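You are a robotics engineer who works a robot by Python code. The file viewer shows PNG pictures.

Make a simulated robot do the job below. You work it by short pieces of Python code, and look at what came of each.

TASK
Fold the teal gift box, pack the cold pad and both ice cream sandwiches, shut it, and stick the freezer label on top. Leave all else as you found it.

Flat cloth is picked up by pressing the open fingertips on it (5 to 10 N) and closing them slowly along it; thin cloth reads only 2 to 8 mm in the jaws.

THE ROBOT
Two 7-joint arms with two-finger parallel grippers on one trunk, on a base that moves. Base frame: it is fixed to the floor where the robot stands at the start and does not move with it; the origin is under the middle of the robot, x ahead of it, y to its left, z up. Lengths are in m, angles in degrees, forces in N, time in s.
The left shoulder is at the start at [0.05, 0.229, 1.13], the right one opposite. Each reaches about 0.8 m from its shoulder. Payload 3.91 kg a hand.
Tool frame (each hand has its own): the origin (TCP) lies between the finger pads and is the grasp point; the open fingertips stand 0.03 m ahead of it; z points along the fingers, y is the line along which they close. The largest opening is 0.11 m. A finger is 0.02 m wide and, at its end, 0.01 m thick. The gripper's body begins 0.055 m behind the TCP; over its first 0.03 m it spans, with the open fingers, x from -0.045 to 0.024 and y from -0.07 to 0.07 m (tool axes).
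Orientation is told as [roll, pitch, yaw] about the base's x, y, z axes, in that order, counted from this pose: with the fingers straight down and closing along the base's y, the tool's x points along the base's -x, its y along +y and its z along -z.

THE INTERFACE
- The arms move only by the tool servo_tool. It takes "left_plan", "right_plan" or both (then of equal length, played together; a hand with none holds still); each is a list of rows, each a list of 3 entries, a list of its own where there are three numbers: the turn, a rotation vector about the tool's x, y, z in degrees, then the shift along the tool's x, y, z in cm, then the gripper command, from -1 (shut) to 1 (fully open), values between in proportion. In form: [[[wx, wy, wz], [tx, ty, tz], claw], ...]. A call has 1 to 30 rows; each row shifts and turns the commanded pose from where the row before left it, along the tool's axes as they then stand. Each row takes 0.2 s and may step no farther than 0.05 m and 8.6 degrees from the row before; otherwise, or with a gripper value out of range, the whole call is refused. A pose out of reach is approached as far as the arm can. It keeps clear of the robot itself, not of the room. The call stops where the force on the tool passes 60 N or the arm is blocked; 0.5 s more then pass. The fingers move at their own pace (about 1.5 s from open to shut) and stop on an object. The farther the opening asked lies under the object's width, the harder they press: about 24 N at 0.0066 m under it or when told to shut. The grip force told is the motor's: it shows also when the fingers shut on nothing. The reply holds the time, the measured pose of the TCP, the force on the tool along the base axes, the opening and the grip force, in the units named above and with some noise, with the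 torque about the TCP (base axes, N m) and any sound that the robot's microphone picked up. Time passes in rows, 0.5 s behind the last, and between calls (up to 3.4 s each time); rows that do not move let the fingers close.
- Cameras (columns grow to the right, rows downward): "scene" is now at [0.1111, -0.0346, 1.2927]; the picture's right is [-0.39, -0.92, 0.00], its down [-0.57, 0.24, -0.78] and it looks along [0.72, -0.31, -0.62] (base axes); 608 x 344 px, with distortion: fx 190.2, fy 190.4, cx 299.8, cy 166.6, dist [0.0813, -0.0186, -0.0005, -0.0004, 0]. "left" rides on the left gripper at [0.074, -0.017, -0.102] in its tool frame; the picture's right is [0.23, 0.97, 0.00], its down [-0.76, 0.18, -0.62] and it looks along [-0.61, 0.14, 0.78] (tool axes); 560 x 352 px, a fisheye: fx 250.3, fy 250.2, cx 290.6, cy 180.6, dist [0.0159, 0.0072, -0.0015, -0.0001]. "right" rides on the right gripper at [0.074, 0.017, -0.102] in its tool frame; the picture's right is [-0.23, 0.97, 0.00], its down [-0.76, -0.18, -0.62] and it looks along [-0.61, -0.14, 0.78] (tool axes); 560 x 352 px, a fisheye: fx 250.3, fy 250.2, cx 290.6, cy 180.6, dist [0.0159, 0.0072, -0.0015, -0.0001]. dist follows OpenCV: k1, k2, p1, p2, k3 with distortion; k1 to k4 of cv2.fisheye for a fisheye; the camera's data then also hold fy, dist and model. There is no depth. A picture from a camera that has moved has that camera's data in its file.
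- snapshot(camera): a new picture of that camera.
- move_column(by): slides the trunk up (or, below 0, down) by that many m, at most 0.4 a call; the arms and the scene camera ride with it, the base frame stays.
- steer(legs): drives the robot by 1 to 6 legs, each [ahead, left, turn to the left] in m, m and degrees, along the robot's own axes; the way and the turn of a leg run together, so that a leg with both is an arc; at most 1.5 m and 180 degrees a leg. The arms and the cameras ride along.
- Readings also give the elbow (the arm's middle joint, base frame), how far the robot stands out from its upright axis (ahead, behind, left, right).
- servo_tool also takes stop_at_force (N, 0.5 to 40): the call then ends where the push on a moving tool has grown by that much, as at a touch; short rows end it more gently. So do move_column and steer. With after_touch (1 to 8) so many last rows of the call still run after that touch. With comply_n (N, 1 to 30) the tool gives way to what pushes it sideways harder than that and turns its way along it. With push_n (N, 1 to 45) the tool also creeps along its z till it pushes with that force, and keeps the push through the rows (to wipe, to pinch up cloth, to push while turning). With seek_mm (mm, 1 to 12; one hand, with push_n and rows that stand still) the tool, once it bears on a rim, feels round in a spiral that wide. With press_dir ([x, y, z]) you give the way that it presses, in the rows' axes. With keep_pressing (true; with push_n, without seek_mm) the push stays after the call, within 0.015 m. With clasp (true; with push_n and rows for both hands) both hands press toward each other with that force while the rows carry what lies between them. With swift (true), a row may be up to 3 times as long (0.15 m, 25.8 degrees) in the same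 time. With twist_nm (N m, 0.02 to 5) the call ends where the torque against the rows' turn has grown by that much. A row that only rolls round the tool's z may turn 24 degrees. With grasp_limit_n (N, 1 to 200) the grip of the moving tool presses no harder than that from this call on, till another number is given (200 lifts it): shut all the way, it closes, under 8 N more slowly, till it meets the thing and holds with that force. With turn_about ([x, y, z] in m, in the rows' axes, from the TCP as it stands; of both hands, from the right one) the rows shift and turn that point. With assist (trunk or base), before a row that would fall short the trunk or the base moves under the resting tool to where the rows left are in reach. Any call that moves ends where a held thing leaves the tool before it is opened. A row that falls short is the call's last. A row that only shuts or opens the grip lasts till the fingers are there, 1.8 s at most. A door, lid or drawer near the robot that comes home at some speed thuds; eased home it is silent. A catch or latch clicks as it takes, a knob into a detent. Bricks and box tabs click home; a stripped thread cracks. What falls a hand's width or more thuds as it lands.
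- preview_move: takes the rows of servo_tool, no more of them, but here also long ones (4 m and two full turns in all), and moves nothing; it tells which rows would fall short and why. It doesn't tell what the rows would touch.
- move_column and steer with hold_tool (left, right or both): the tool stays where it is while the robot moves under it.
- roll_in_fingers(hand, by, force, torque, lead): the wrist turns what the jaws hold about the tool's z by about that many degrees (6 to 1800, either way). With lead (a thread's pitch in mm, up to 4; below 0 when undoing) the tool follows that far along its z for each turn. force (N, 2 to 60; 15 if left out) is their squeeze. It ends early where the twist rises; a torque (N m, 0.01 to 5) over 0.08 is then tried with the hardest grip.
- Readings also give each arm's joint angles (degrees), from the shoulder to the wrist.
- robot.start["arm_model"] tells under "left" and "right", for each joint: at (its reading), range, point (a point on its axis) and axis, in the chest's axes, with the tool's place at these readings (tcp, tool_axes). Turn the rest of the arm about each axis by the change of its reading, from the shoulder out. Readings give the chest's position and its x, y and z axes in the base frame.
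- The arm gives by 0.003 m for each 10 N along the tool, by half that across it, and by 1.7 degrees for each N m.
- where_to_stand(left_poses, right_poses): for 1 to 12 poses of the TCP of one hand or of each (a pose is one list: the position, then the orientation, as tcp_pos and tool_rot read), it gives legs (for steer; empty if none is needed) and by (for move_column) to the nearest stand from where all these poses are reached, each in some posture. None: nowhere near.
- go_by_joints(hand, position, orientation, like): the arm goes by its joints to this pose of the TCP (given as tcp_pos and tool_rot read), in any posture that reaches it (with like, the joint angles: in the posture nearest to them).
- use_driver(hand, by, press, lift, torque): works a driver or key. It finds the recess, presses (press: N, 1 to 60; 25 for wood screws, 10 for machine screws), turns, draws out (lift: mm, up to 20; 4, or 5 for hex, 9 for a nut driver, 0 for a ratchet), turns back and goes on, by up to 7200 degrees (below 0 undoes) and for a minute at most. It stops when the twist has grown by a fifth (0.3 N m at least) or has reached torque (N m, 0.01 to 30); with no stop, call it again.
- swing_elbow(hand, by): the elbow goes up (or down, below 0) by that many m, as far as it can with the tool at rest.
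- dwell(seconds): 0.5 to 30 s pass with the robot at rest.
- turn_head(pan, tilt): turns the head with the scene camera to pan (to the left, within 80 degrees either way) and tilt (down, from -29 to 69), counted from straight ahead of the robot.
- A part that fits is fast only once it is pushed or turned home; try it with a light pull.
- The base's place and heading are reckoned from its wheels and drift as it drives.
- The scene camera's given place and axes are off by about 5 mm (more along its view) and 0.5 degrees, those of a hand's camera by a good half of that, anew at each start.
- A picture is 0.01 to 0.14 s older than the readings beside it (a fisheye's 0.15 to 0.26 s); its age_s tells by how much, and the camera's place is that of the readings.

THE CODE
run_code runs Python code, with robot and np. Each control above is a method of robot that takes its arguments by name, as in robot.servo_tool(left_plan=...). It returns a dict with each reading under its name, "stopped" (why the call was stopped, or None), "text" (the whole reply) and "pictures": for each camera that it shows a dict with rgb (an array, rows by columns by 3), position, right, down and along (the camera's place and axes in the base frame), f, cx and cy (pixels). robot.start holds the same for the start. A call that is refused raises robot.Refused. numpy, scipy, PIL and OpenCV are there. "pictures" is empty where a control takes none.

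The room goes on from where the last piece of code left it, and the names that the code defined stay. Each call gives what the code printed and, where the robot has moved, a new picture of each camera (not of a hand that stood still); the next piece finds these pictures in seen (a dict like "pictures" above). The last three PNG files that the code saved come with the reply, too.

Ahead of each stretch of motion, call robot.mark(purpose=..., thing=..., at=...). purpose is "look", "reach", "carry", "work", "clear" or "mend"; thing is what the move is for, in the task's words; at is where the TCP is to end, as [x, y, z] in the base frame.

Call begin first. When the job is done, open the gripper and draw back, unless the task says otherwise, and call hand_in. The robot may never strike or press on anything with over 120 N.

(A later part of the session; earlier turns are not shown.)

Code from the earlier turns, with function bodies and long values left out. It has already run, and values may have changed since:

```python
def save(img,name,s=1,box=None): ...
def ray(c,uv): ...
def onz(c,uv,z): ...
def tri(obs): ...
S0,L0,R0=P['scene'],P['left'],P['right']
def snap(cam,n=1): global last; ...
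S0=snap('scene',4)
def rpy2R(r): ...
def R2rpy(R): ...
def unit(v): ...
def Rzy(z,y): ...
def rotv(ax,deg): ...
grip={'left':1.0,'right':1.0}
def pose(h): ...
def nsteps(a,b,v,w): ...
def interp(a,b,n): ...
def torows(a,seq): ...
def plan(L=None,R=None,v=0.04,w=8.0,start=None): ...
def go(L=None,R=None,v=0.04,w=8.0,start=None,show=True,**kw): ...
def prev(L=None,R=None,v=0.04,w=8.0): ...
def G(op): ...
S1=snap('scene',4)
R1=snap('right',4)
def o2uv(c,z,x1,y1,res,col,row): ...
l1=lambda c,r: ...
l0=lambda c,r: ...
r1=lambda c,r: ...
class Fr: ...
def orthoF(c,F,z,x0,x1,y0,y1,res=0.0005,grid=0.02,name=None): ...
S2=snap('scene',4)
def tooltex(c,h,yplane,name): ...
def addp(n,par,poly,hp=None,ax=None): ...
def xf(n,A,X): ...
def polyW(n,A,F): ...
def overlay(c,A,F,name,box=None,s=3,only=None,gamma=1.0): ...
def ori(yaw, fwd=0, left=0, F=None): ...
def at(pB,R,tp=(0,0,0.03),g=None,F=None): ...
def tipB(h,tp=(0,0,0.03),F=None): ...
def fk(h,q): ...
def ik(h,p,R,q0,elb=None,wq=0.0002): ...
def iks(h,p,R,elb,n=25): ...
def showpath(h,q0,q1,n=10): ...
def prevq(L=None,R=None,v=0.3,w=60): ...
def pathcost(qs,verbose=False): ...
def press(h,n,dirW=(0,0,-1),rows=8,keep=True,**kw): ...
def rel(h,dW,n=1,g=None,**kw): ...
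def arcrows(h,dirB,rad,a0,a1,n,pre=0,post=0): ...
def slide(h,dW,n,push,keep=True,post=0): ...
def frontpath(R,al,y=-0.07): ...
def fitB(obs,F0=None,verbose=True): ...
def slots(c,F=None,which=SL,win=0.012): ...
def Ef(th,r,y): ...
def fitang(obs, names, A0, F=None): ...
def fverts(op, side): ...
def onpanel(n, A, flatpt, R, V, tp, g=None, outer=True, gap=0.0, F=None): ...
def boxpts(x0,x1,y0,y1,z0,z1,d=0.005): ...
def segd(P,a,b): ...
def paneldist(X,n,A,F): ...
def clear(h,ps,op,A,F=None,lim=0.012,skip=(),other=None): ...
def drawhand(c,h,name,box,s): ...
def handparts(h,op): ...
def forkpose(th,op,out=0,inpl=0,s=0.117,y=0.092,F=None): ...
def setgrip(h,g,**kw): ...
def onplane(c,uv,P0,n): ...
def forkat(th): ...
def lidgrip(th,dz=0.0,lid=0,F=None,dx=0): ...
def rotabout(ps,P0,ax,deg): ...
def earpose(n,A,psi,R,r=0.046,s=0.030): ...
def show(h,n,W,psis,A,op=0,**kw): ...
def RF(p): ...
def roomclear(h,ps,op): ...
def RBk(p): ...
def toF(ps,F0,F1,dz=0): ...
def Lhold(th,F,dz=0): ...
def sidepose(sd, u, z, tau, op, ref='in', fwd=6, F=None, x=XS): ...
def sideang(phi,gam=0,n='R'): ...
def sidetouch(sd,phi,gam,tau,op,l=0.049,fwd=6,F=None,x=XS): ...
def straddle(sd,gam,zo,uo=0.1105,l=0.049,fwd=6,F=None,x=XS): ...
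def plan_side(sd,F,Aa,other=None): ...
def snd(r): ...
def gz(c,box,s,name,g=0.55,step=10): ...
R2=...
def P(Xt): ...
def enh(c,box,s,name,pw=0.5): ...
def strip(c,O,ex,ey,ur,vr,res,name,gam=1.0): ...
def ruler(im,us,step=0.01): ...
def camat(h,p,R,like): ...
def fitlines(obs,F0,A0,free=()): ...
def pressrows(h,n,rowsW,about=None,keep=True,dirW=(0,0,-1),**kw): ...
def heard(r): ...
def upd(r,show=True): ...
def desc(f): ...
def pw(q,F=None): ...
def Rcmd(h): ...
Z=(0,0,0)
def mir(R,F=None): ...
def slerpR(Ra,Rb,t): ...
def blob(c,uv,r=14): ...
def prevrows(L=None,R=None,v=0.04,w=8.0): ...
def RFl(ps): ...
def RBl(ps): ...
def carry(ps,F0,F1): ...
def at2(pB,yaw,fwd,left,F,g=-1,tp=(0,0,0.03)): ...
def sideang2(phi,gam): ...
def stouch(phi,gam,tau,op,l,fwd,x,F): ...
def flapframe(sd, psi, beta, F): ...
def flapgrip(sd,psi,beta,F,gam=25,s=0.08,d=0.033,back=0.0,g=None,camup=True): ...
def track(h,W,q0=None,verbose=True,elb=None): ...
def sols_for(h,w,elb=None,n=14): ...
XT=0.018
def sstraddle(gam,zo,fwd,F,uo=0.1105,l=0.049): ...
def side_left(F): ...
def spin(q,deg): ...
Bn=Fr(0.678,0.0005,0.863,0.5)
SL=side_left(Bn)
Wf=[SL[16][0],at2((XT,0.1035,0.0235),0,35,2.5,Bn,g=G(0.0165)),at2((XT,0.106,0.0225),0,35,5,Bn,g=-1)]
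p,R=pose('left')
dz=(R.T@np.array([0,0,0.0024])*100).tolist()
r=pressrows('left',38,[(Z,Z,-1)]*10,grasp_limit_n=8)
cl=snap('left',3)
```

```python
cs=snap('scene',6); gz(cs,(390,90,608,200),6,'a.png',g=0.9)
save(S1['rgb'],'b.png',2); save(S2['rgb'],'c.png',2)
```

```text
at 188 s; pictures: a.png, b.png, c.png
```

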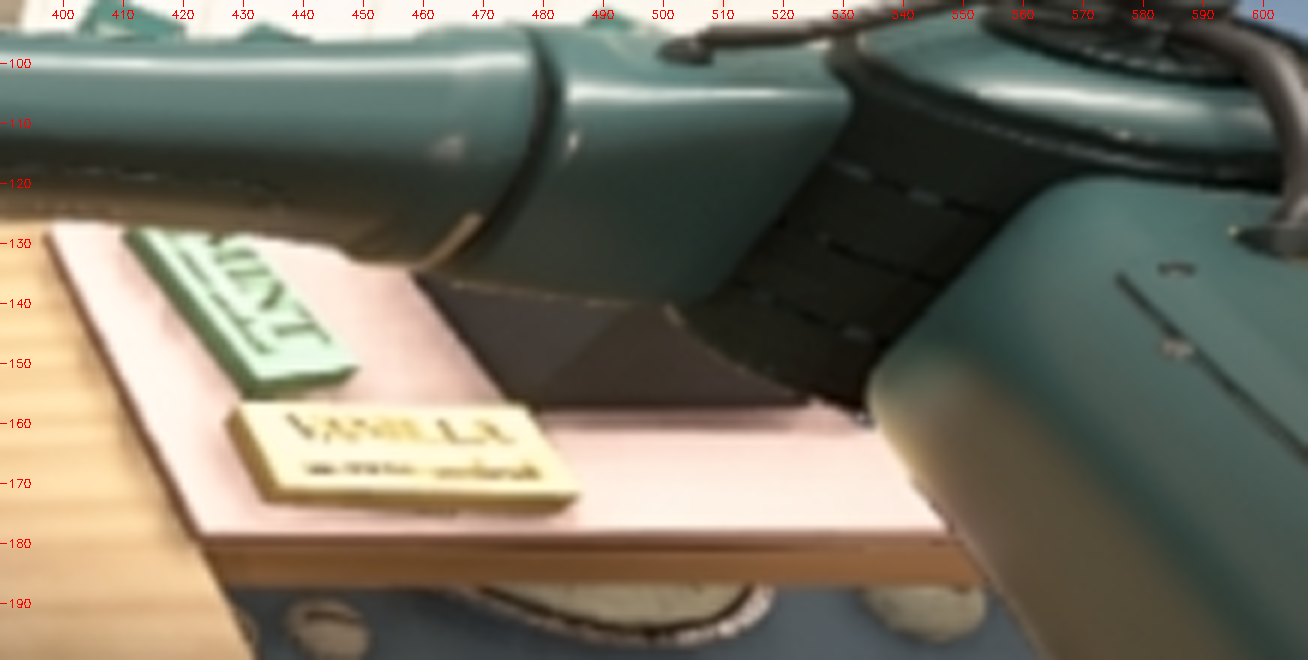

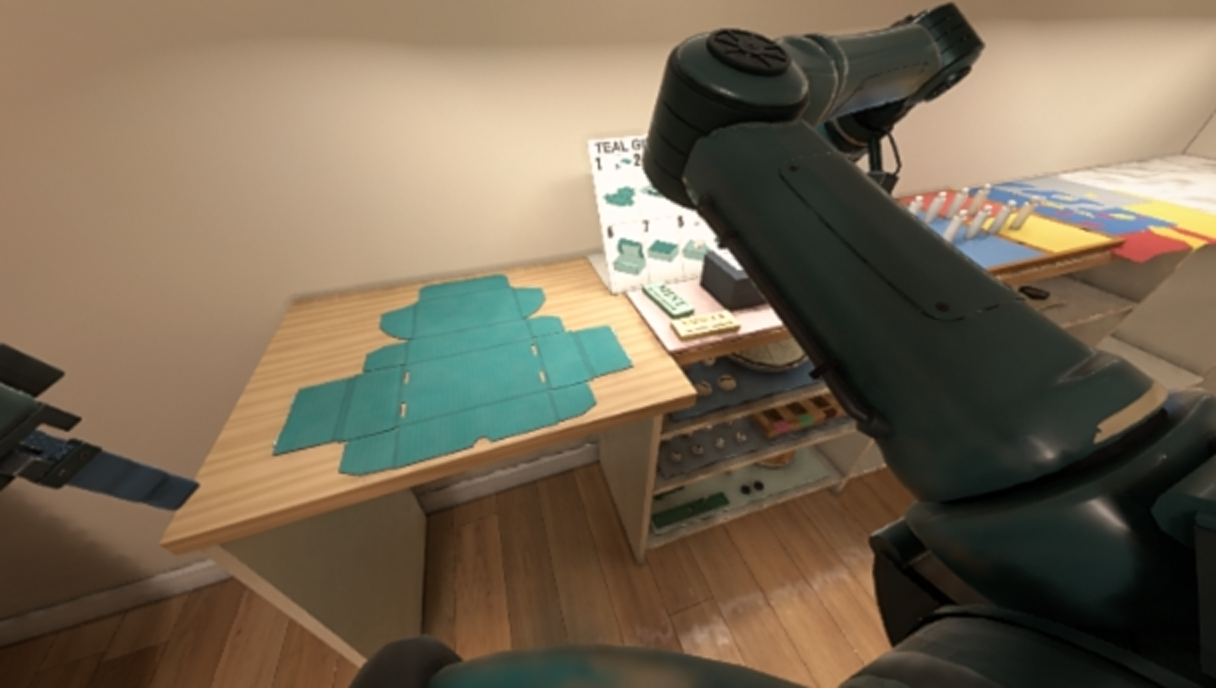

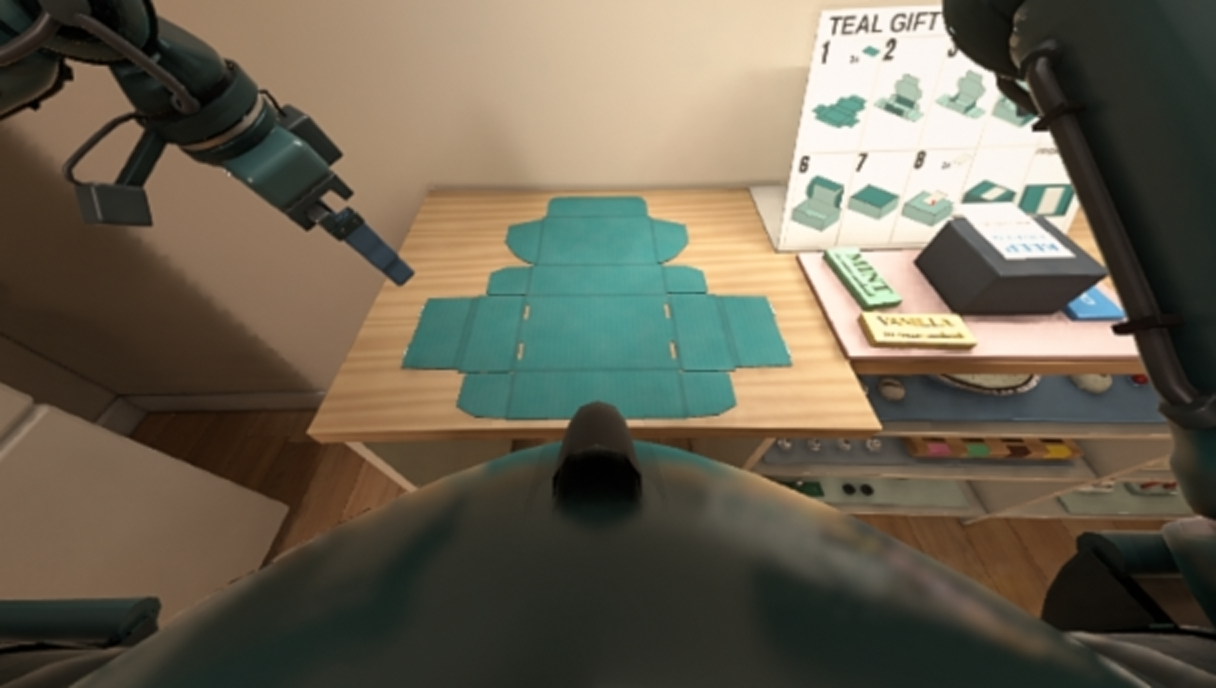

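```python
save(R1['rgb'],'a.png',2); save(R0['rgb'],'b.png',2); print(type(R2)); save(S0['rgb'],'c.png',2)
```

```text
<class 'numpy.ndarray'>
at 188 s; pictures: a.png, b.png, c.png
```

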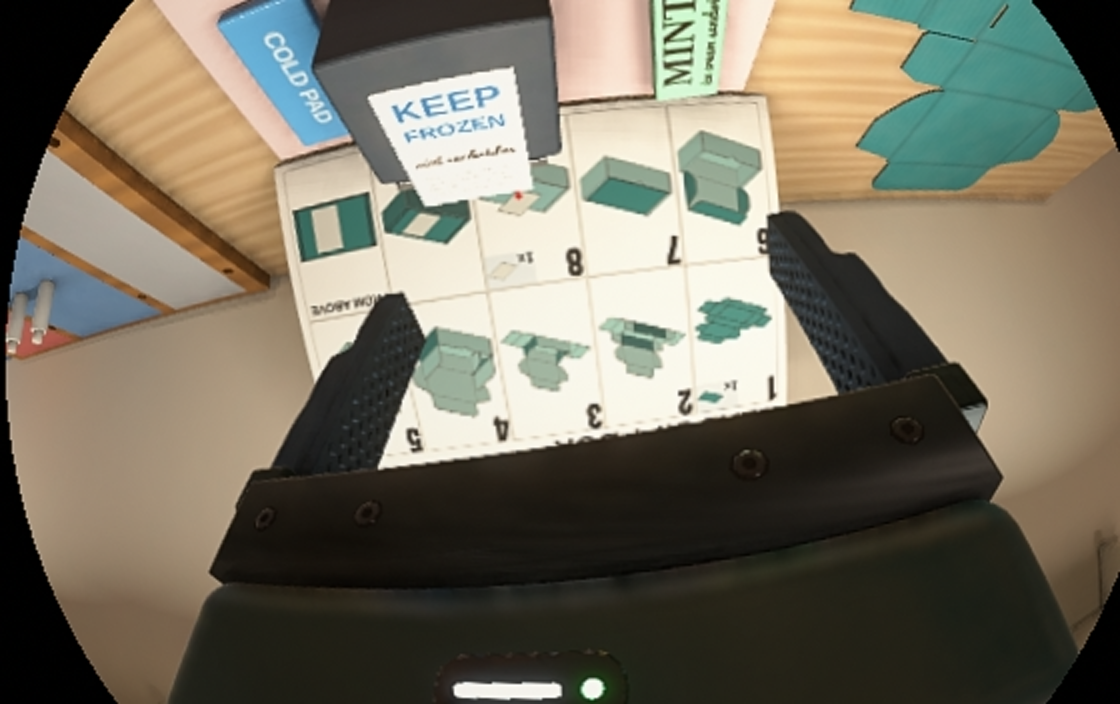

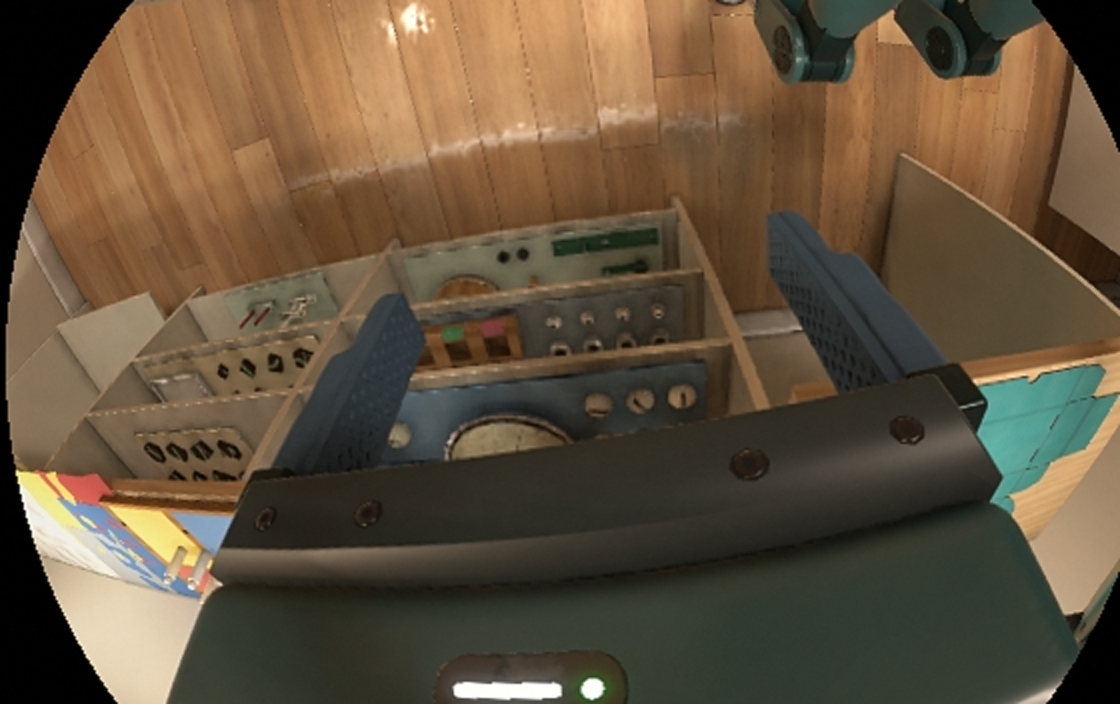

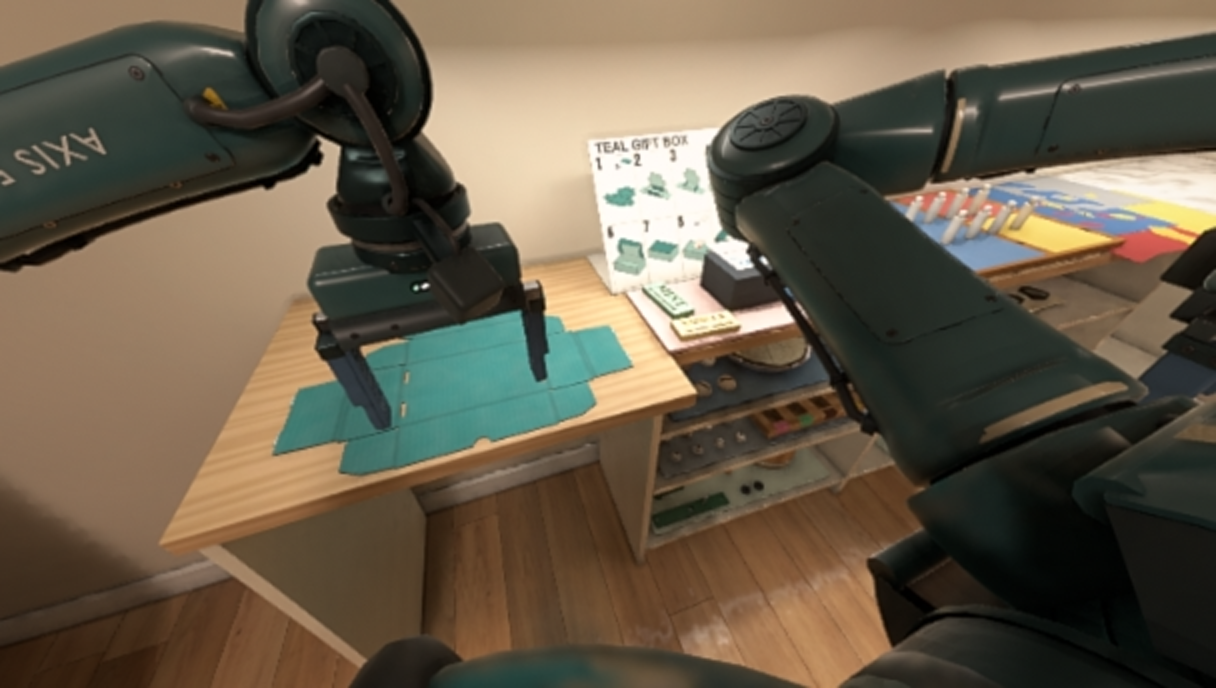

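```python
gz(S2,(400,90,580,190),7,'a.png',g=1.3)
gz(R1,(90,0,390,110),4,'b.png',g=1.2)
def OZ(c,uv,z): return np.array(onz(c,uv,z)).reshape(3)
print(S2['position'],cs['position'])
```

```text
[ 0.2652 -0.0002  1.273 ] [0.2621 0.0001 1.2767]
at 188 s; pictures: a.png, b.png
```

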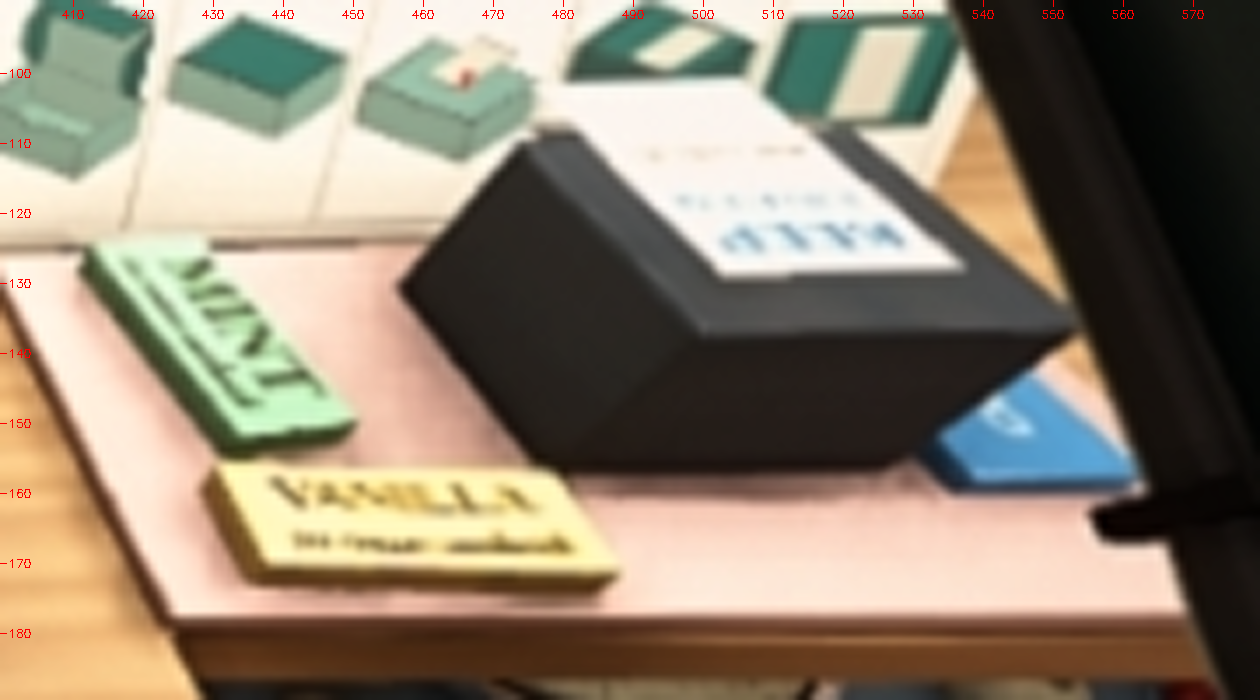

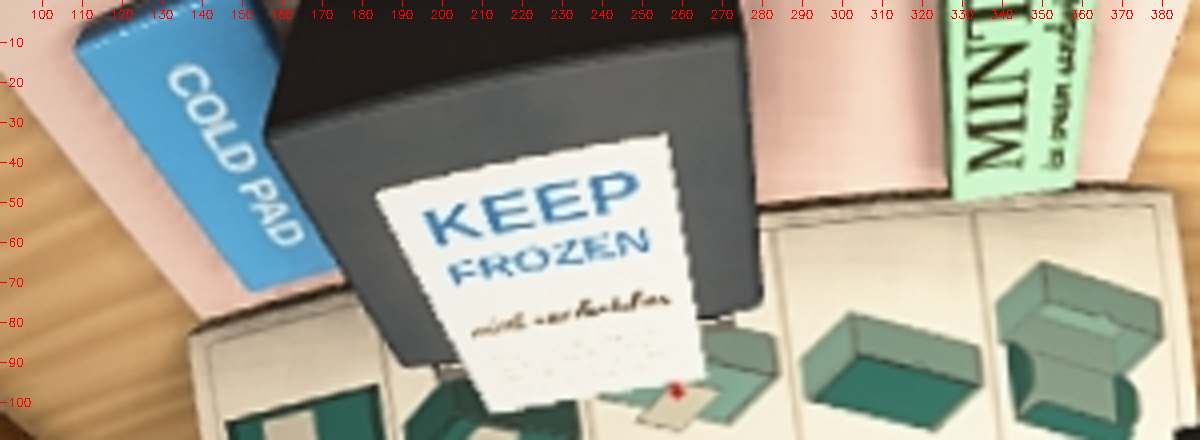

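```python
for z in (0.866,0.87):
    print('tray z',z,[np.round(OZ(S2,uv,z),3).tolist() for uv in [(424,177.5),(567,177),(400,127.5),(535.5,160),(559,159.5),(476.5,157),(526,156.5),(456.5,130.5)]])
print('pad S2',[np.round(OZ(S2,uv,0.882),3).tolist() for uv in [(537,157.3),(562,157),(546,143)]])
print('pad R1',[np.round(OZ(R1,uv,0.882),3).tolist() for uv in [(108,14),(151,72.5),(172,67),(149,-1)]])
print('block S2',[np.round(OZ(S2,uv,0.94),3).tolist() for uv in [(500,137),(554,136.5),(475,109.5),(521,107.5)]])
print('block R1',[np.round(OZ(R1,uv,0.94),3).tolist() for uv in [(275,7),(155.5,33),(280,77),(190,91)]])
print('label S2',[np.round(OZ(S2,uv,0.941),3).tolist() for uv in [(502.5,129),(537.5,128),(477.5,102),(506,100.5)]])
print('label R1',[np.round(OZ(R1,uv,0.941),3).tolist() for uv in [(256,33),(183,47.5),(265.5,93.5),(212,102.5)]])
print('vanilla S2',[np.round(OZ(S2,uv,0.887),3).tolist() for uv in [(430.5,155.7),(479,156.5),(488,171.3),(437.5,170.5)]])
print('mint S2',[np.round(OZ(S2,uv,0.887),3).tolist() for uv in [(412.5,124),(428.5,123.3),(450.5,150),(433,151.8)]])
print('mint R1',[np.round(OZ(R1,uv,0.887),3).tolist() for uv in [(357.5,46.5),(328,50)]])
for nm,a,b in (('blk nl',(500,137),(275,7)),('blk nr',(554,136.5),(155.5,33)),('pad nr',(562,157),(108,14)),('mint fl',(412.5,124),(357.5,46.5)),('lab',(502.5,129),(256,33))):
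    print(nm,tri([(S2,a),(R1,b)]))
```

```text
tray z 0.866 [[0.521, -0.336, 0.866], [0.498, -0.665, 0.866], [0.711, -0.352, 0.866], [0.554, -0.636, 0.866], [0.55, -0.694, 0.866], [0.576, -0.501, 0.866], [0.567, -0.622, 0.866], [0.681, -0.509, 0.866]]
tray z 0.87 [[0.519, -0.332, 0.87], [0.495, -0.659, 0.87], [0.707, -0.349, 0.87], [0.551, -0.63, 0.87], [0.548, -0.687, 0.87], [0.573, -0.496, 0.87], [0.564, -0.616, 0.87], [0.677, -0.504, 0.87]]
pad S2 [[0.55, -0.621, 0.882], [0.546, -0.68, 0.882], [0.595, -0.683, 0.882]]
pad R1 [[0.534, -0.682, 0.882], [0.657, -0.692, 0.882], [0.66, -0.656, 0.882], [0.539, -0.626, 0.882]]
block S2 [[0.574, -0.499, 0.94], [0.564, -0.616, 0.94], [0.68, -0.509, 0.94], [0.675, -0.627, 0.94]]
block R1 [[0.558, -0.492, 0.94], [0.55, -0.611, 0.94], [0.671, -0.502, 0.94], [0.657, -0.621, 0.94]]
label S2 [[0.599, -0.522, 0.941], [0.594, -0.602, 0.941], [0.711, -0.534, 0.941], [0.708, -0.61, 0.941]]
label R1 [[0.586, -0.516, 0.941], [0.58, -0.594, 0.941], [0.701, -0.526, 0.941], [0.695, -0.604, 0.941]]
vanilla S2 [[0.574, -0.367, 0.887], [0.561, -0.482, 0.887], [0.515, -0.472, 0.887], [0.526, -0.36, 0.887]]
mint S2 [[0.7, -0.376, 0.887], [0.698, -0.423, 0.887], [0.588, -0.426, 0.887], [0.586, -0.38, 0.887]]
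mint R1 [[0.688, -0.381, 0.887], [0.69, -0.426, 0.887]]
blk nl (array([ 0.5642, -0.4917,  0.9418]), [array([0.4, 2.5]), array([1.7, 5.7])])
blk nr (array([ 0.5574, -0.6129,  0.939 ]), [array([0.9, 2.4]), array([2.5, 4.8])])
pad nr (array([ 0.5414, -0.6841,  0.879 ]), [array([1.8, 2.1]), array([3. , 3.4])])
mint fl (array([ 0.6989, -0.3777,  0.8827]), [array([-0.1,  1.3]), array([0.3, 2.4])])
lab (array([ 0.5914, -0.516 ,  0.942 ]), [array([0.1, 1.9]), array([1.1, 4. ])])
at 188 s; pictures: none, as the robot has not moved
```

```python
B=Bn
A=dict(front=84,back=86,lid=0,earfL=90,earbL=90,earfR=90,earbR=90,outR=90,rimR=85,inR=95,outL=90,rimL=88,inL=92)
W_=Fr(0,0,0,-4.6)
def atw(P,yaw,fwd,left,g,tp=(0,0,0.03)):
    R=ori(yaw,fwd,left,W_); return (np.array(P,float)-R@np.array(tp),R,g)
Lw=[at2((0.016,0.105,0.05),0,35,2,B,G(0.03)),at2((0.005,0.107,0.095),0,32,0,B,G(0.03)),at2((-0.005,0.16,0.165),40,16,-12,B,G(0.03)),at2((0.045,0.185,0.215),90,0,-25,B,G(0.03))]
Rw=[at2((0.013,-0.1055,0.05),0,34,0,B,G(0.03)),at2((0.003,-0.107,0.095),0,32,0,B,G(0.03)),atw((0.625,-0.27,1.0),0,25,-4,G(0.06)),atw((0.585,-0.5,1.0),0,18,-6,G(0.075)),atw((0.575,-0.645,0.975),0,15,-4,G(0.075))]
for q in Lw: print(pw(q),clear('left',q,0.03,A,lim=0.012))
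for q in Rw: print(pw(q),clear('right',q,0.03,A,lim=0.012),roomclear('right',q,0.075))
print(prevq(L=Lw)); 
for fw in (0,10,20,30):
    print(fw,prevq(R=Rw+[atw((0.60,-0.66,0.868),0,fw,0,G(0.075))])[:200])
_=track('right',Rw+[atw((0.60,-0.66,0.868),0,15,0,G(0.075))])
```

```text
([0.016, 0.105, 0.05], [2.0, -35.0, 0.0], 0.03) ['f-/rimL 10', 'f-/inL 8', 'f+/earbL 12', 'f+/outL 8', 'f+/rimL 10']
([0.005, 0.107, 0.095], [-0.0, -32.0, 0.0], 0.03) []
([-0.005, 0.16, 0.165], [-19.4, -4.7, 39.1], 0.03) []
([0.045, 0.185, 0.215], [-0.0, 25.0, 90.0], 0.03) []
([0.013, -0.1055, 0.05], [0.0, -34.0, 0.0], 0.03) ['f-/outR 9', 'f-/rimR 11', 'f+/rimR 9', 'f+/inR 8'] card 9000 block 353
([0.003, -0.107, 0.095], [-0.0, -32.0, 0.0], 0.03) [] card 9000 block 358
([-0.0554, -0.27, 0.137], [-4.0, -25.0, -5.1], 0.06) [] card 166 block 209
([-0.0974, -0.4997, 0.137], [-6.0, -18.0, -5.1], 0.075) [] card 174 block 61
([-0.1086, -0.6446, 0.112], [-4.0, -15.0, -5.1], 0.075) [] card 158 block 29
every row is in reach
0 right hand would fall short: row 5, 6 (row 5: joint 7 at its end (1 is at the shoulder); short by 0.083 m and 2.0 degrees; another posture of the arm reaches the last pose; with assist the robot looks
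10 right hand would fall short: row 5, 6 (row 5: joint 7 at its end (1 is at the shoulder); short by 0.083 m and 2.0 degrees; another posture of the arm reaches the last pose; with assist the robot looks
20 right hand would fall short: row 5, 6 (row 5: joint 7 at its end (1 is at the shoulder); short by 0.083 m and 2.0 degrees; another posture of the arm reaches the last pose; with assist the robot looks
30 right hand would fall short: row 5, 6 (row 5: joint 7 at its end (1 is at the shoulder); short by 0.083 m and 2.0 degrees; another posture of the arm reaches the last pose; with assist the robot looks
   [  83.   30.  -89.  106. -129.   79. -106.] err 0.0000 0.0 margin 35 elbow [ 0.45 -0.38  1.1 ]
   [  88.   31.  -86.  107. -121.   84. -108.] err 0.0000 0.0 margin 31 elbow [ 0.45 -0.39  1.13]
   [  93.   56.  -81.  117. -107.   91. -119.] err 0.0000 0.0 margin 24 elbow [ 0.36 -0.49  1.15]
   [  93.   81.  -80.  101.  -99.   88. -160.] err 0.0000 0.0 margin 12 elbow [ 0.23 -0.53  1.14]
   [ 145.   78. -147.   81.  -91.   72. -172.] err 0.0178 10.0 margin 0 elbow [ 0.22 -0.53  1.18]
   [ 113.   76. -131.   74.  -90.   55. -172.] err 0.0226 13.2 margin 0 elbow [ 0.25 -0.53  1.16]
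at 188 s; pictures: scene
```

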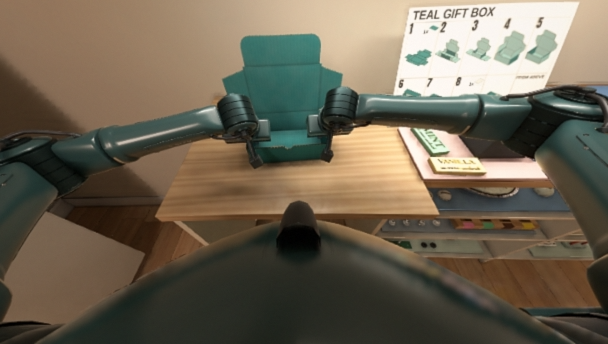

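```python
Rw=[at2((0.013,-0.1055,0.05),0,34,0,B,G(0.03)),at2((0.003,-0.107,0.095),0,32,0,B,G(0.03)),atw((0.64,-0.2,0.995),-45,22,-2,G(0.05)),atw((0.615,-0.36,1.005),-95,15,-4,G(0.075)),atw((0.60,-0.52,1.0),-140,10,-4,G(0.075)),atw((0.60,-0.652,0.97),-180,6,0,G(0.075))]
for q in Rw: print(pw(q),clear('right',q,0.03,A,lim=0.015),roomclear('right',q,0.075))
for fw in (0,10,20,30):
    q=atw((0.60,-0.66,0.868),180,fw,0,G(0.075)); print(fw,prevq(R=Rw+[q])[:200],roomclear('right',q,0.075))
_=track('right',Rw+[atw((0.60,-0.66,0.868),180,10,0,G(0.075))])
```

```text
([0.013, -0.1055, 0.05], [0.0, -34.0, 0.0], 0.03) ['f-/earfR 14', 'f-/earbR 13', 'f-/outR 9', 'f-/rimR 11', 'f+/earbR 14', 'f+/rimR 9', 'f+/inR 8'] card 9000 block 353
([0.003, -0.107, 0.095], [-0.0, -32.0, 0.0], 0.03) [] card 9000 block 358
([-0.0397, -0.2002, 0.132], [14.6, -16.7, -52.7], 0.05) [] card 9000 block 282
([-0.0661, -0.3599, 0.142], [15.3, -2.6, -101.0], 0.075) [] card 142 block 158
([-0.0825, -0.5198, 0.137], [9.5, 5.1, -145.0], 0.075) [] card 144 block 56
([-0.0837, -0.6518, 0.107], [0.0, 6.0, 174.9], 0.075) [] card 134 block 29
0 every row is in reach card 78 block 0
10 every row is in reach card 79 block 0
20 every row is in reach card 80 block 0
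30 every row is in reach card 82 block 0
   [  83.   30.  -89.  106. -129.   79. -106.] err 0.0000 0.0 margin 35 elbow [ 0.45 -0.38  1.1 ]
   [  88.   31.  -86.  107. -121.   84. -108.] err 0.0000 0.0 margin 31 elbow [ 0.45 -0.39  1.13]
   [  89.   43.  -77.  111. -107.   95.  -69.] err 0.0000 0.0 margin 20 elbow [ 0.41 -0.44  1.13]
   [ 88.  64. -72. 107. -99.  97. -44.] err 0.0000 0.0 margin 18 elbow [ 0.32 -0.51  1.13]
   [ 87.  73. -71.  86. -98.  97. -28.] err 0.0000 0.0 margin 18 elbow [ 0.27 -0.52  1.13]
   [  88.   64.  -72.   45. -100.   96.  -20.] err 0.0000 0.0 margin 19 elbow [ 0.32 -0.51  1.14]
   [ 73.  68. -72.  48. -93.  78. -21.] err 0.0000 0.0 margin 37 elbow [ 0.3  -0.51  1.1 ]
at 188 s; pictures: scene
```

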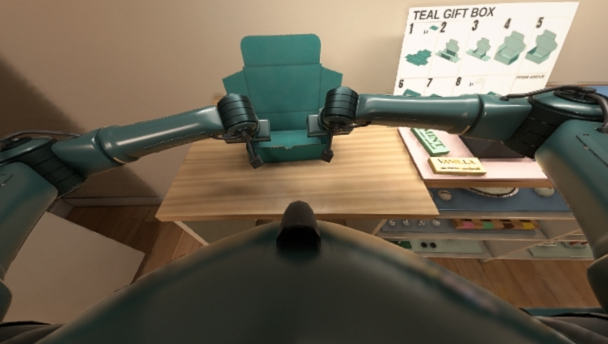

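```python
robot.mark(purpose="clear",thing="teal gift box",at=[round(float(x),3) for x in Lw[-1][0]])
r=pressrows('left',1.5,[(Z,Z,G(0.03))]*4,keep=False,grasp_limit_n=200)
r=robot.servo_tool(right_plan=[[[0,0,0],[0,0,0],G(0.03)]],grasp_limit_n=200); upd(r); grip['right']=G(0.03)
r=go(L=Lw[:2],R=Rw[:2],v=0.025,w=8)
assert not r['stopped']
robot.mark(purpose="reach",thing="cold pad",at=[0.60,-0.66,0.90])
Lm=(0.5*(Lw[2][0]+Lw[3][0])+np.array([-0.005,0.008,0.005]),slerpR(Lw[2][1],Lw[3][1],0.5),G(0.03))
r=go(L=[Lw[2],Lm,Lw[3],Lw[3]],R=Rw[2:],v=0.045,w=8.5)
cr=snap('right',4); save(cr['rgb'],'a.png',2)
cl=snap('left',4); save(cl['rgb'],'b.png',2)
cs=snap('scene',6); gz(cs,(200,20,380,185),6,'c.png',g=0.7)
```

```text
t 189.1 stopped: None
  left [0.6809, 0.1055, 0.9] [5.2, -34.8, 0.4] F [1.1, 1.9, 2.5] T [-0.04, 0.2, -0.03] op 0.03 0.1
  right [0.6796, -0.1067, 0.8996] [-0.1, -34.3, 0.0] F [0.1, 0.3, 6.4] T [0.04, 0.2, -0.09] op 0.009 24.1
   {"left joints allow a turn about the tool's z of": [100.0, -290.0]}
t 191.0 stopped: None
  left [0.6809, 0.1054, 0.9001] [5.3, -35.1, 0.4] F [0.5, 1.5, 4.5] T [-0.04, 0.2, -0.06] op 0.03 0.1
  right [0.6798, -0.1067, 0.8996] [-0.6, -34.2, 0.2] F [0.9, 0.3, 2.6] T [0.04, 0.16, 0.05] op 0.0298 0.0
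   {"right joints allow a turn about the tool's z of": [310.0, -100.0]}
t 192.3 stopped: None
  left [0.6641, 0.1068, 0.9824] [-0.2, -32.2, 0.5] F [-0.2, 0.6, 0.5] T [0.01, -0.03, 0.0] op 0.03 0.1
  right [0.6648, -0.1071, 0.9792] [0.2, -32.2, 0.8] F [-0.8, 1.0, 0.0] T [0.02, 0.01, -0.01] op 0.0298 0.3
   {"left joints allow a turn about the tool's z of": [70.0, -300.0], "right joints allow a turn about the tool's z of": [310.0, -70.0]}
t 198.0 stopped: None
  left [0.7212, 0.1991, 1.1044] [0.1, 25.0, 90.6] F [0.1, -0.6, 0.8] T [-0.02, -0.02, -0.01] op 0.03 0.1
  right [0.5962, -0.65, 1.0019] [0.0, 5.7, 175.2] F [0.3, -0.7, 0.4] T [0.0, -0.01, 0.03] op 0.075 0.0
   {"left joints allow a turn about the tool's z of": [120.0, -220.0], "right joints allow a turn about the tool's z of": [190.0, -150.0]}
at 198 s; pictures: scene, right, left, a.png, b.png, c.png
```

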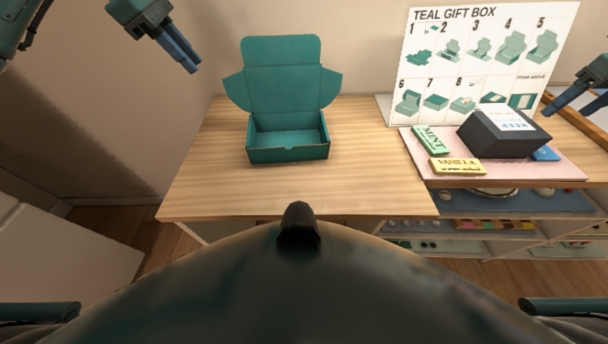

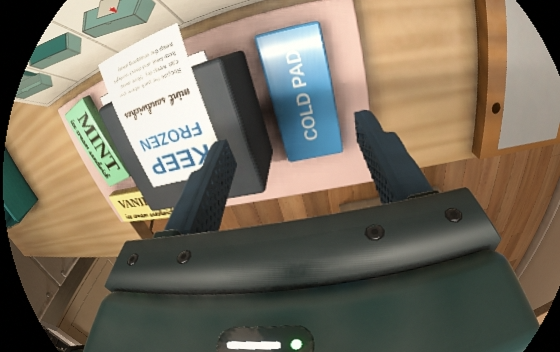

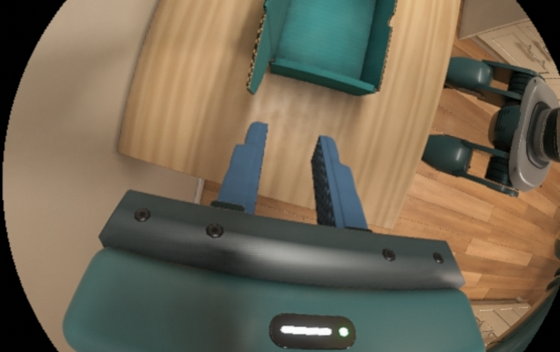

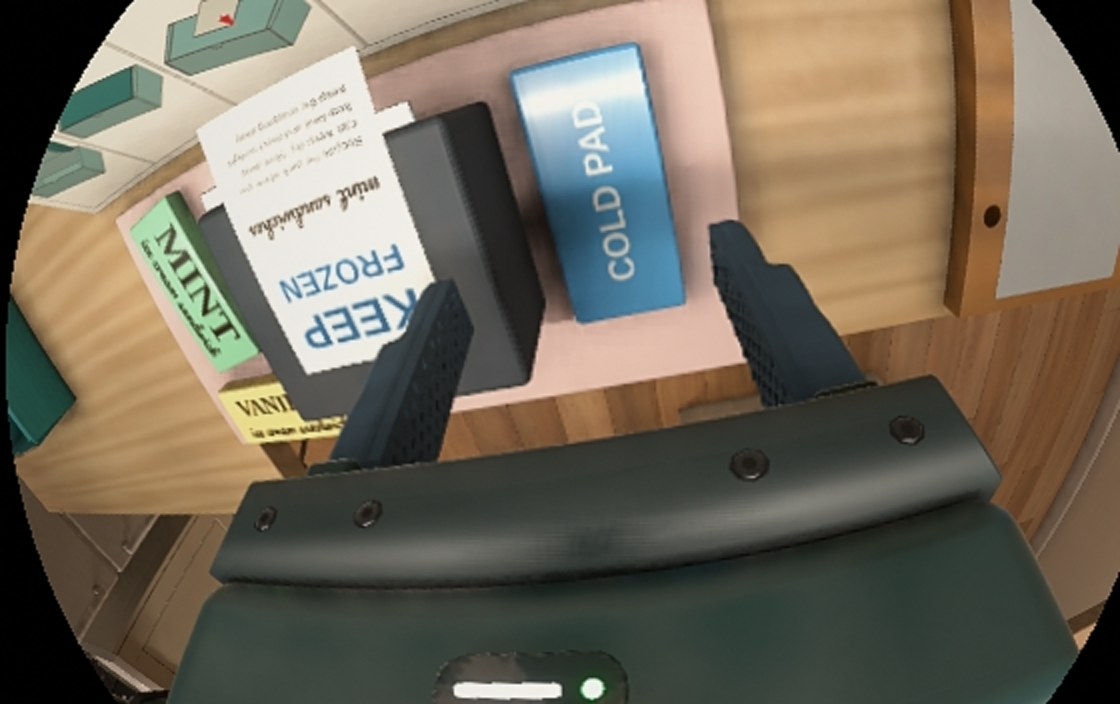

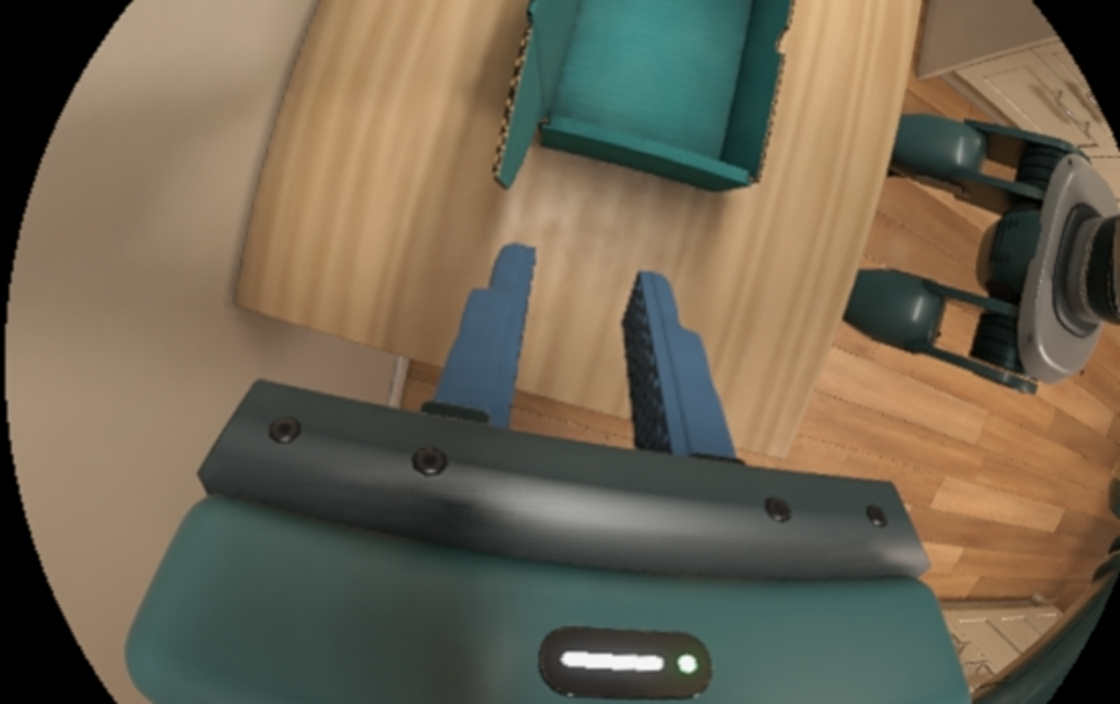

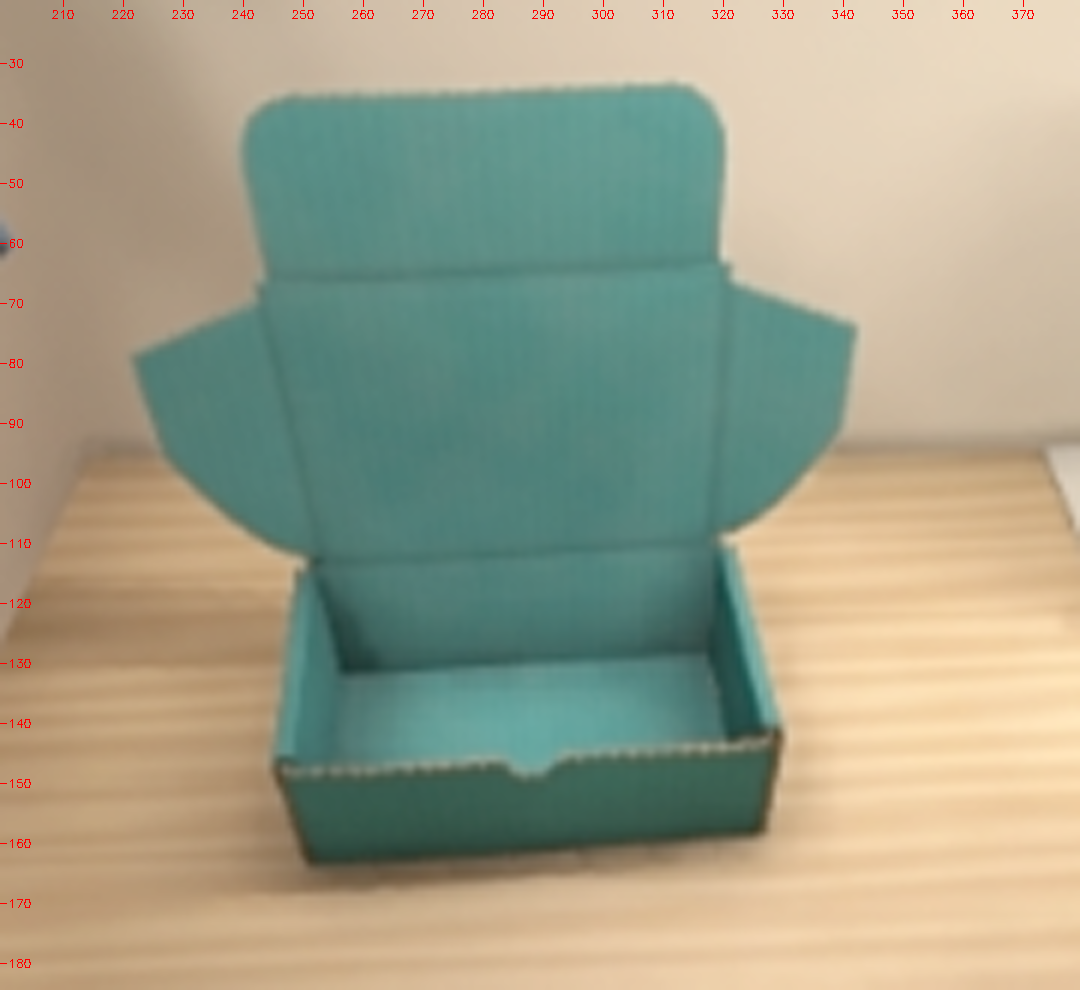

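```python
RP=cr; SP=cs; LP=cl
gz(RP,(200,0,380,210),5,'a.png',g=0.8)
gz(SP,(440,90,600,190),7,'b.png',g=1.2)
gz(RP,(40,10,240,230),5,'c.png',g=1.0)
```

```text
at 198 s; pictures: a.png, b.png, c.png
```

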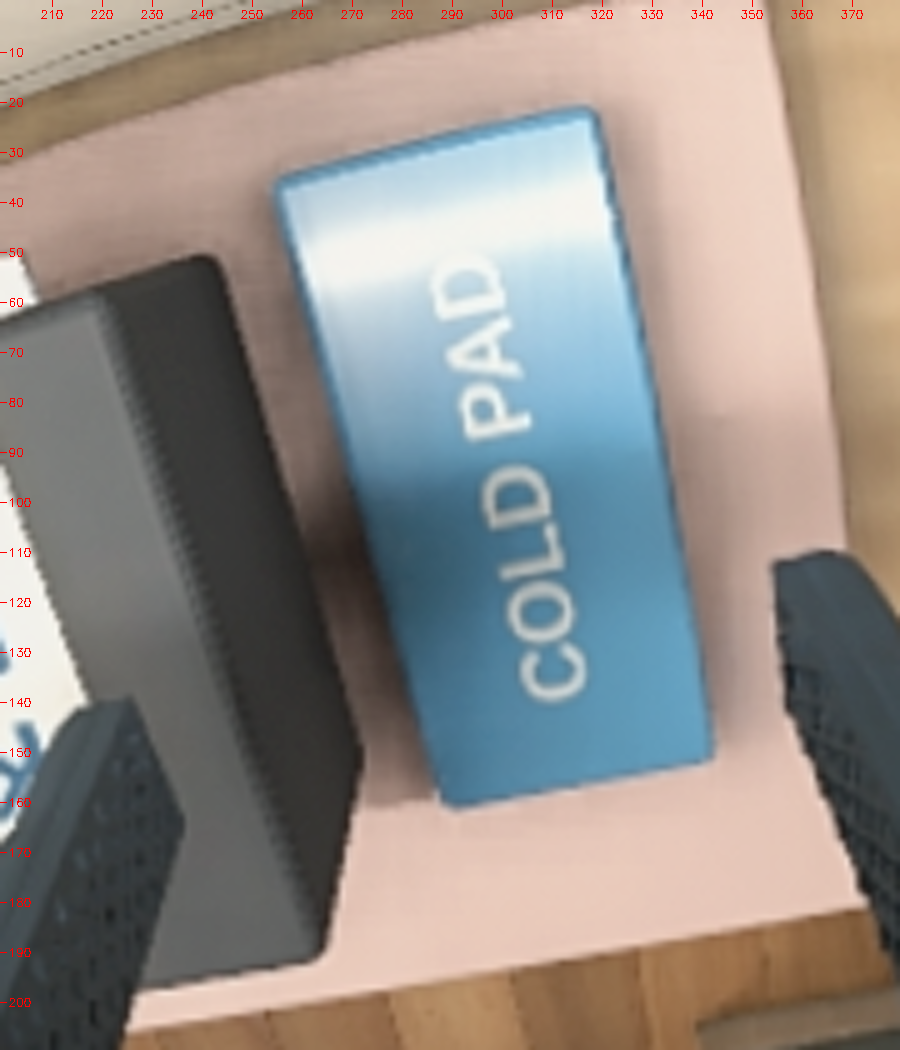

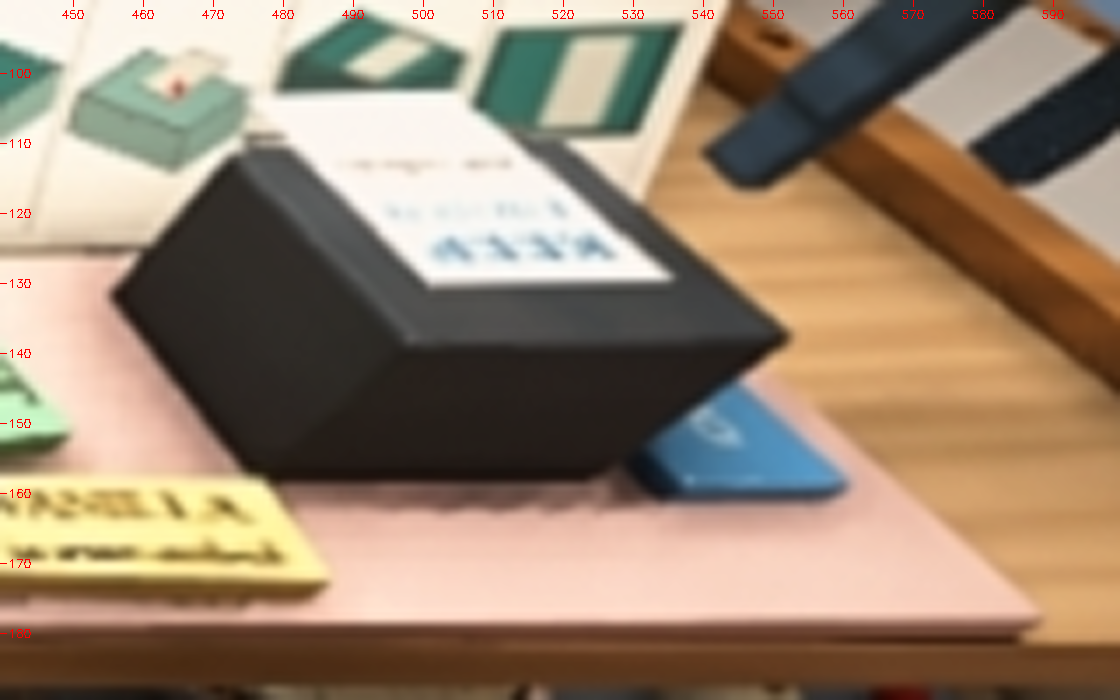

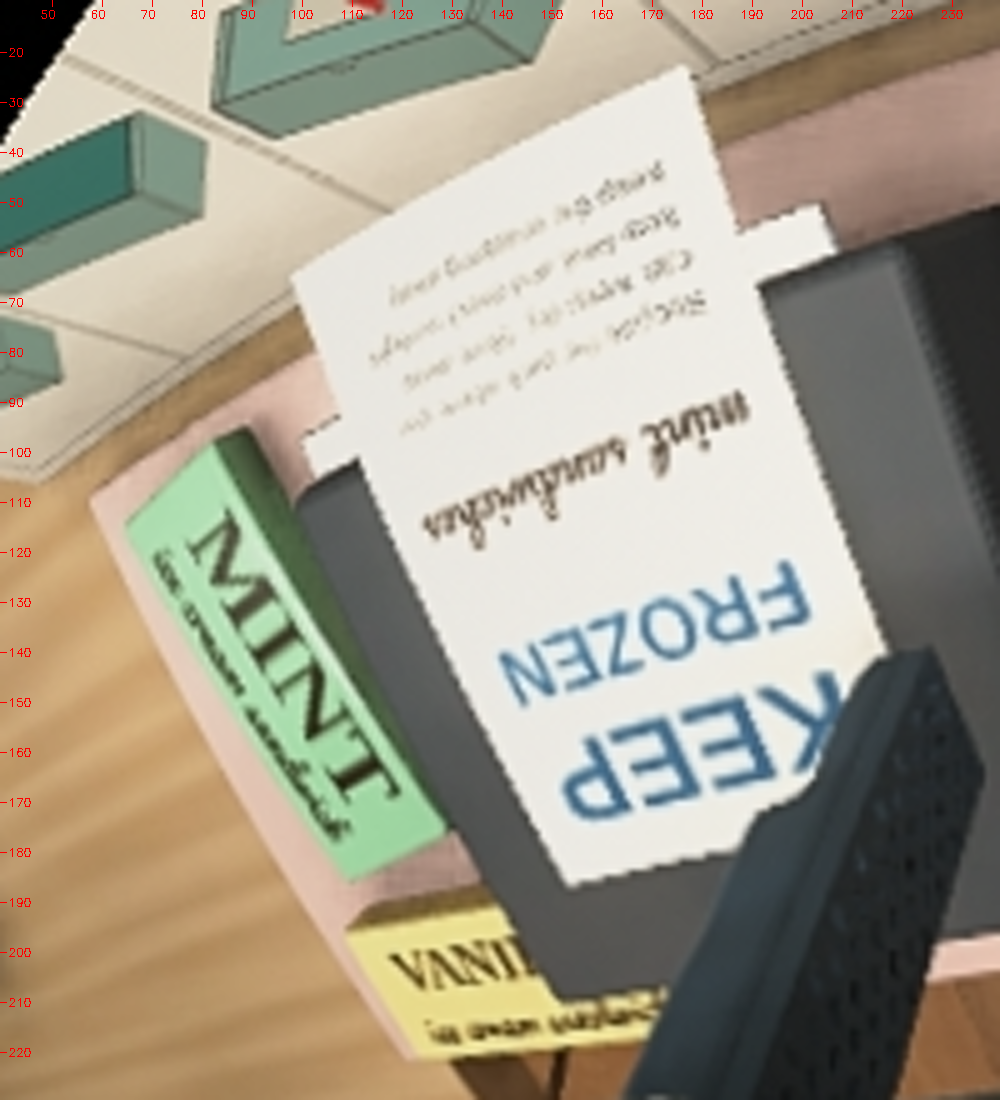

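```python
pts={'pad nr top':((342.5,152),(560.5,158.5)),'pad nl top':((288.5,162),(536,158.5)),'blk nr top':((264.5,191.5),(552.5,137.5)),'blk nr bot':((273,152),(524.5,158)),'blk fr top':((220.5,58),(520,109.5)),
'blk fl top':((98.5,110),(474,111)),'blk nl top':((152,210),(497.5,138.5)),'lab nl':((153.5,187),(500.7,130.5)),'lab fl':((97.5,64.5),(475,103)),'lab fr':((177.5,22.3),(504.5,102))}
for k,(a,b) in pts.items():
    X=tri([(RP,a),(SP,b)]); print(k,np.round(X[0],4),np.round(X[1],1).tolist())
gz(SP,(390,115,500,185),10,'a.png',g=1.6)
for z in (0.874,0.878,0.882):
    P=[OZ(RP,uv,z) for uv in [(254,35),(318.5,20),(342.5,152),(288.5,162)]]
    print(z,np.round(P,4).tolist(),[round(np.linalg.norm(P[i]-P[(i+1)%4]),4) for i in range(4)])
for z in (0.864,0.868): print('blk bot',z,[np.round(OZ(RP,uv,z),4).tolist() for uv in [(242.5,50),(258,100),(273,152)]])
print(RP['position'])
```

```text
pad nr top [ 0.5412 -0.6816  0.8848] [[-3.2, -3.0], [3.0, 0.5]]
pad nl top [ 0.5459 -0.6251  0.884 ] [[-3.4, -3.1], [2.9, 0.7]]
blk nr top [ 0.5574 -0.6108  0.9467] [[-3.9, -3.5], [2.9, 0.5]]
blk nr bot [ 0.5567 -0.6119  0.875 ] [[-2.6, -2.3], [2.1, 0.6]]
blk fr top [ 0.6646 -0.6194  0.9442] [[-3.8, -2.9], [1.3, 0.8]]
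blk fl top [ 0.6725 -0.5017  0.9452] [[-1.1, -0.6], [0.3, 0.3]]
blk nl top [ 0.5662 -0.4916  0.9449] [[-3.0, -2.0], [1.7, 0.9]]
lab nl [ 0.5898 -0.5136  0.9469] [[-2.9, -1.9], [1.5, 0.8]]
lab fl [ 0.7051 -0.5241  0.946 ] [[-1.1, -0.6], [0.2, 0.3]]
lab fr [ 0.6995 -0.6016  0.9455] [[-2.6, -1.9], [0.6, 0.6]]
0.874 [[0.6718, -0.6368, 0.874], [0.667, -0.696, 0.874], [0.5311, -0.6846, 0.874], [0.5363, -0.6254, 0.874]] [np.float64(0.0594), np.float64(0.1363), np.float64(0.0594), np.float64(0.136)]
0.878 [[0.6716, -0.6374, 0.878], [0.6669, -0.6957, 0.878], [0.5333, -0.6844, 0.878], [0.5383, -0.6262, 0.878]] [np.float64(0.0584), np.float64(0.1341), np.float64(0.0584), np.float64(0.1337)]
0.882 [[0.6713, -0.638, 0.882], [0.6667, -0.6953, 0.882], [0.5354, -0.6842, 0.882], [0.5404, -0.627, 0.882]] [np.float64(0.0574), np.float64(0.1318), np.float64(0.0574), np.float64(0.1314)]
blk bot 0.864 [[0.6624, -0.6198, 0.864], [0.6092, -0.6163, 0.864], [0.5484, -0.6109, 0.864]]
blk bot 0.868 [[0.6624, -0.6206, 0.868], [0.61, -0.6172, 0.868], [0.5501, -0.6119, 0.868]]
[ 0.6586 -0.6732  1.1127]
at 198 s; pictures: a.png
```

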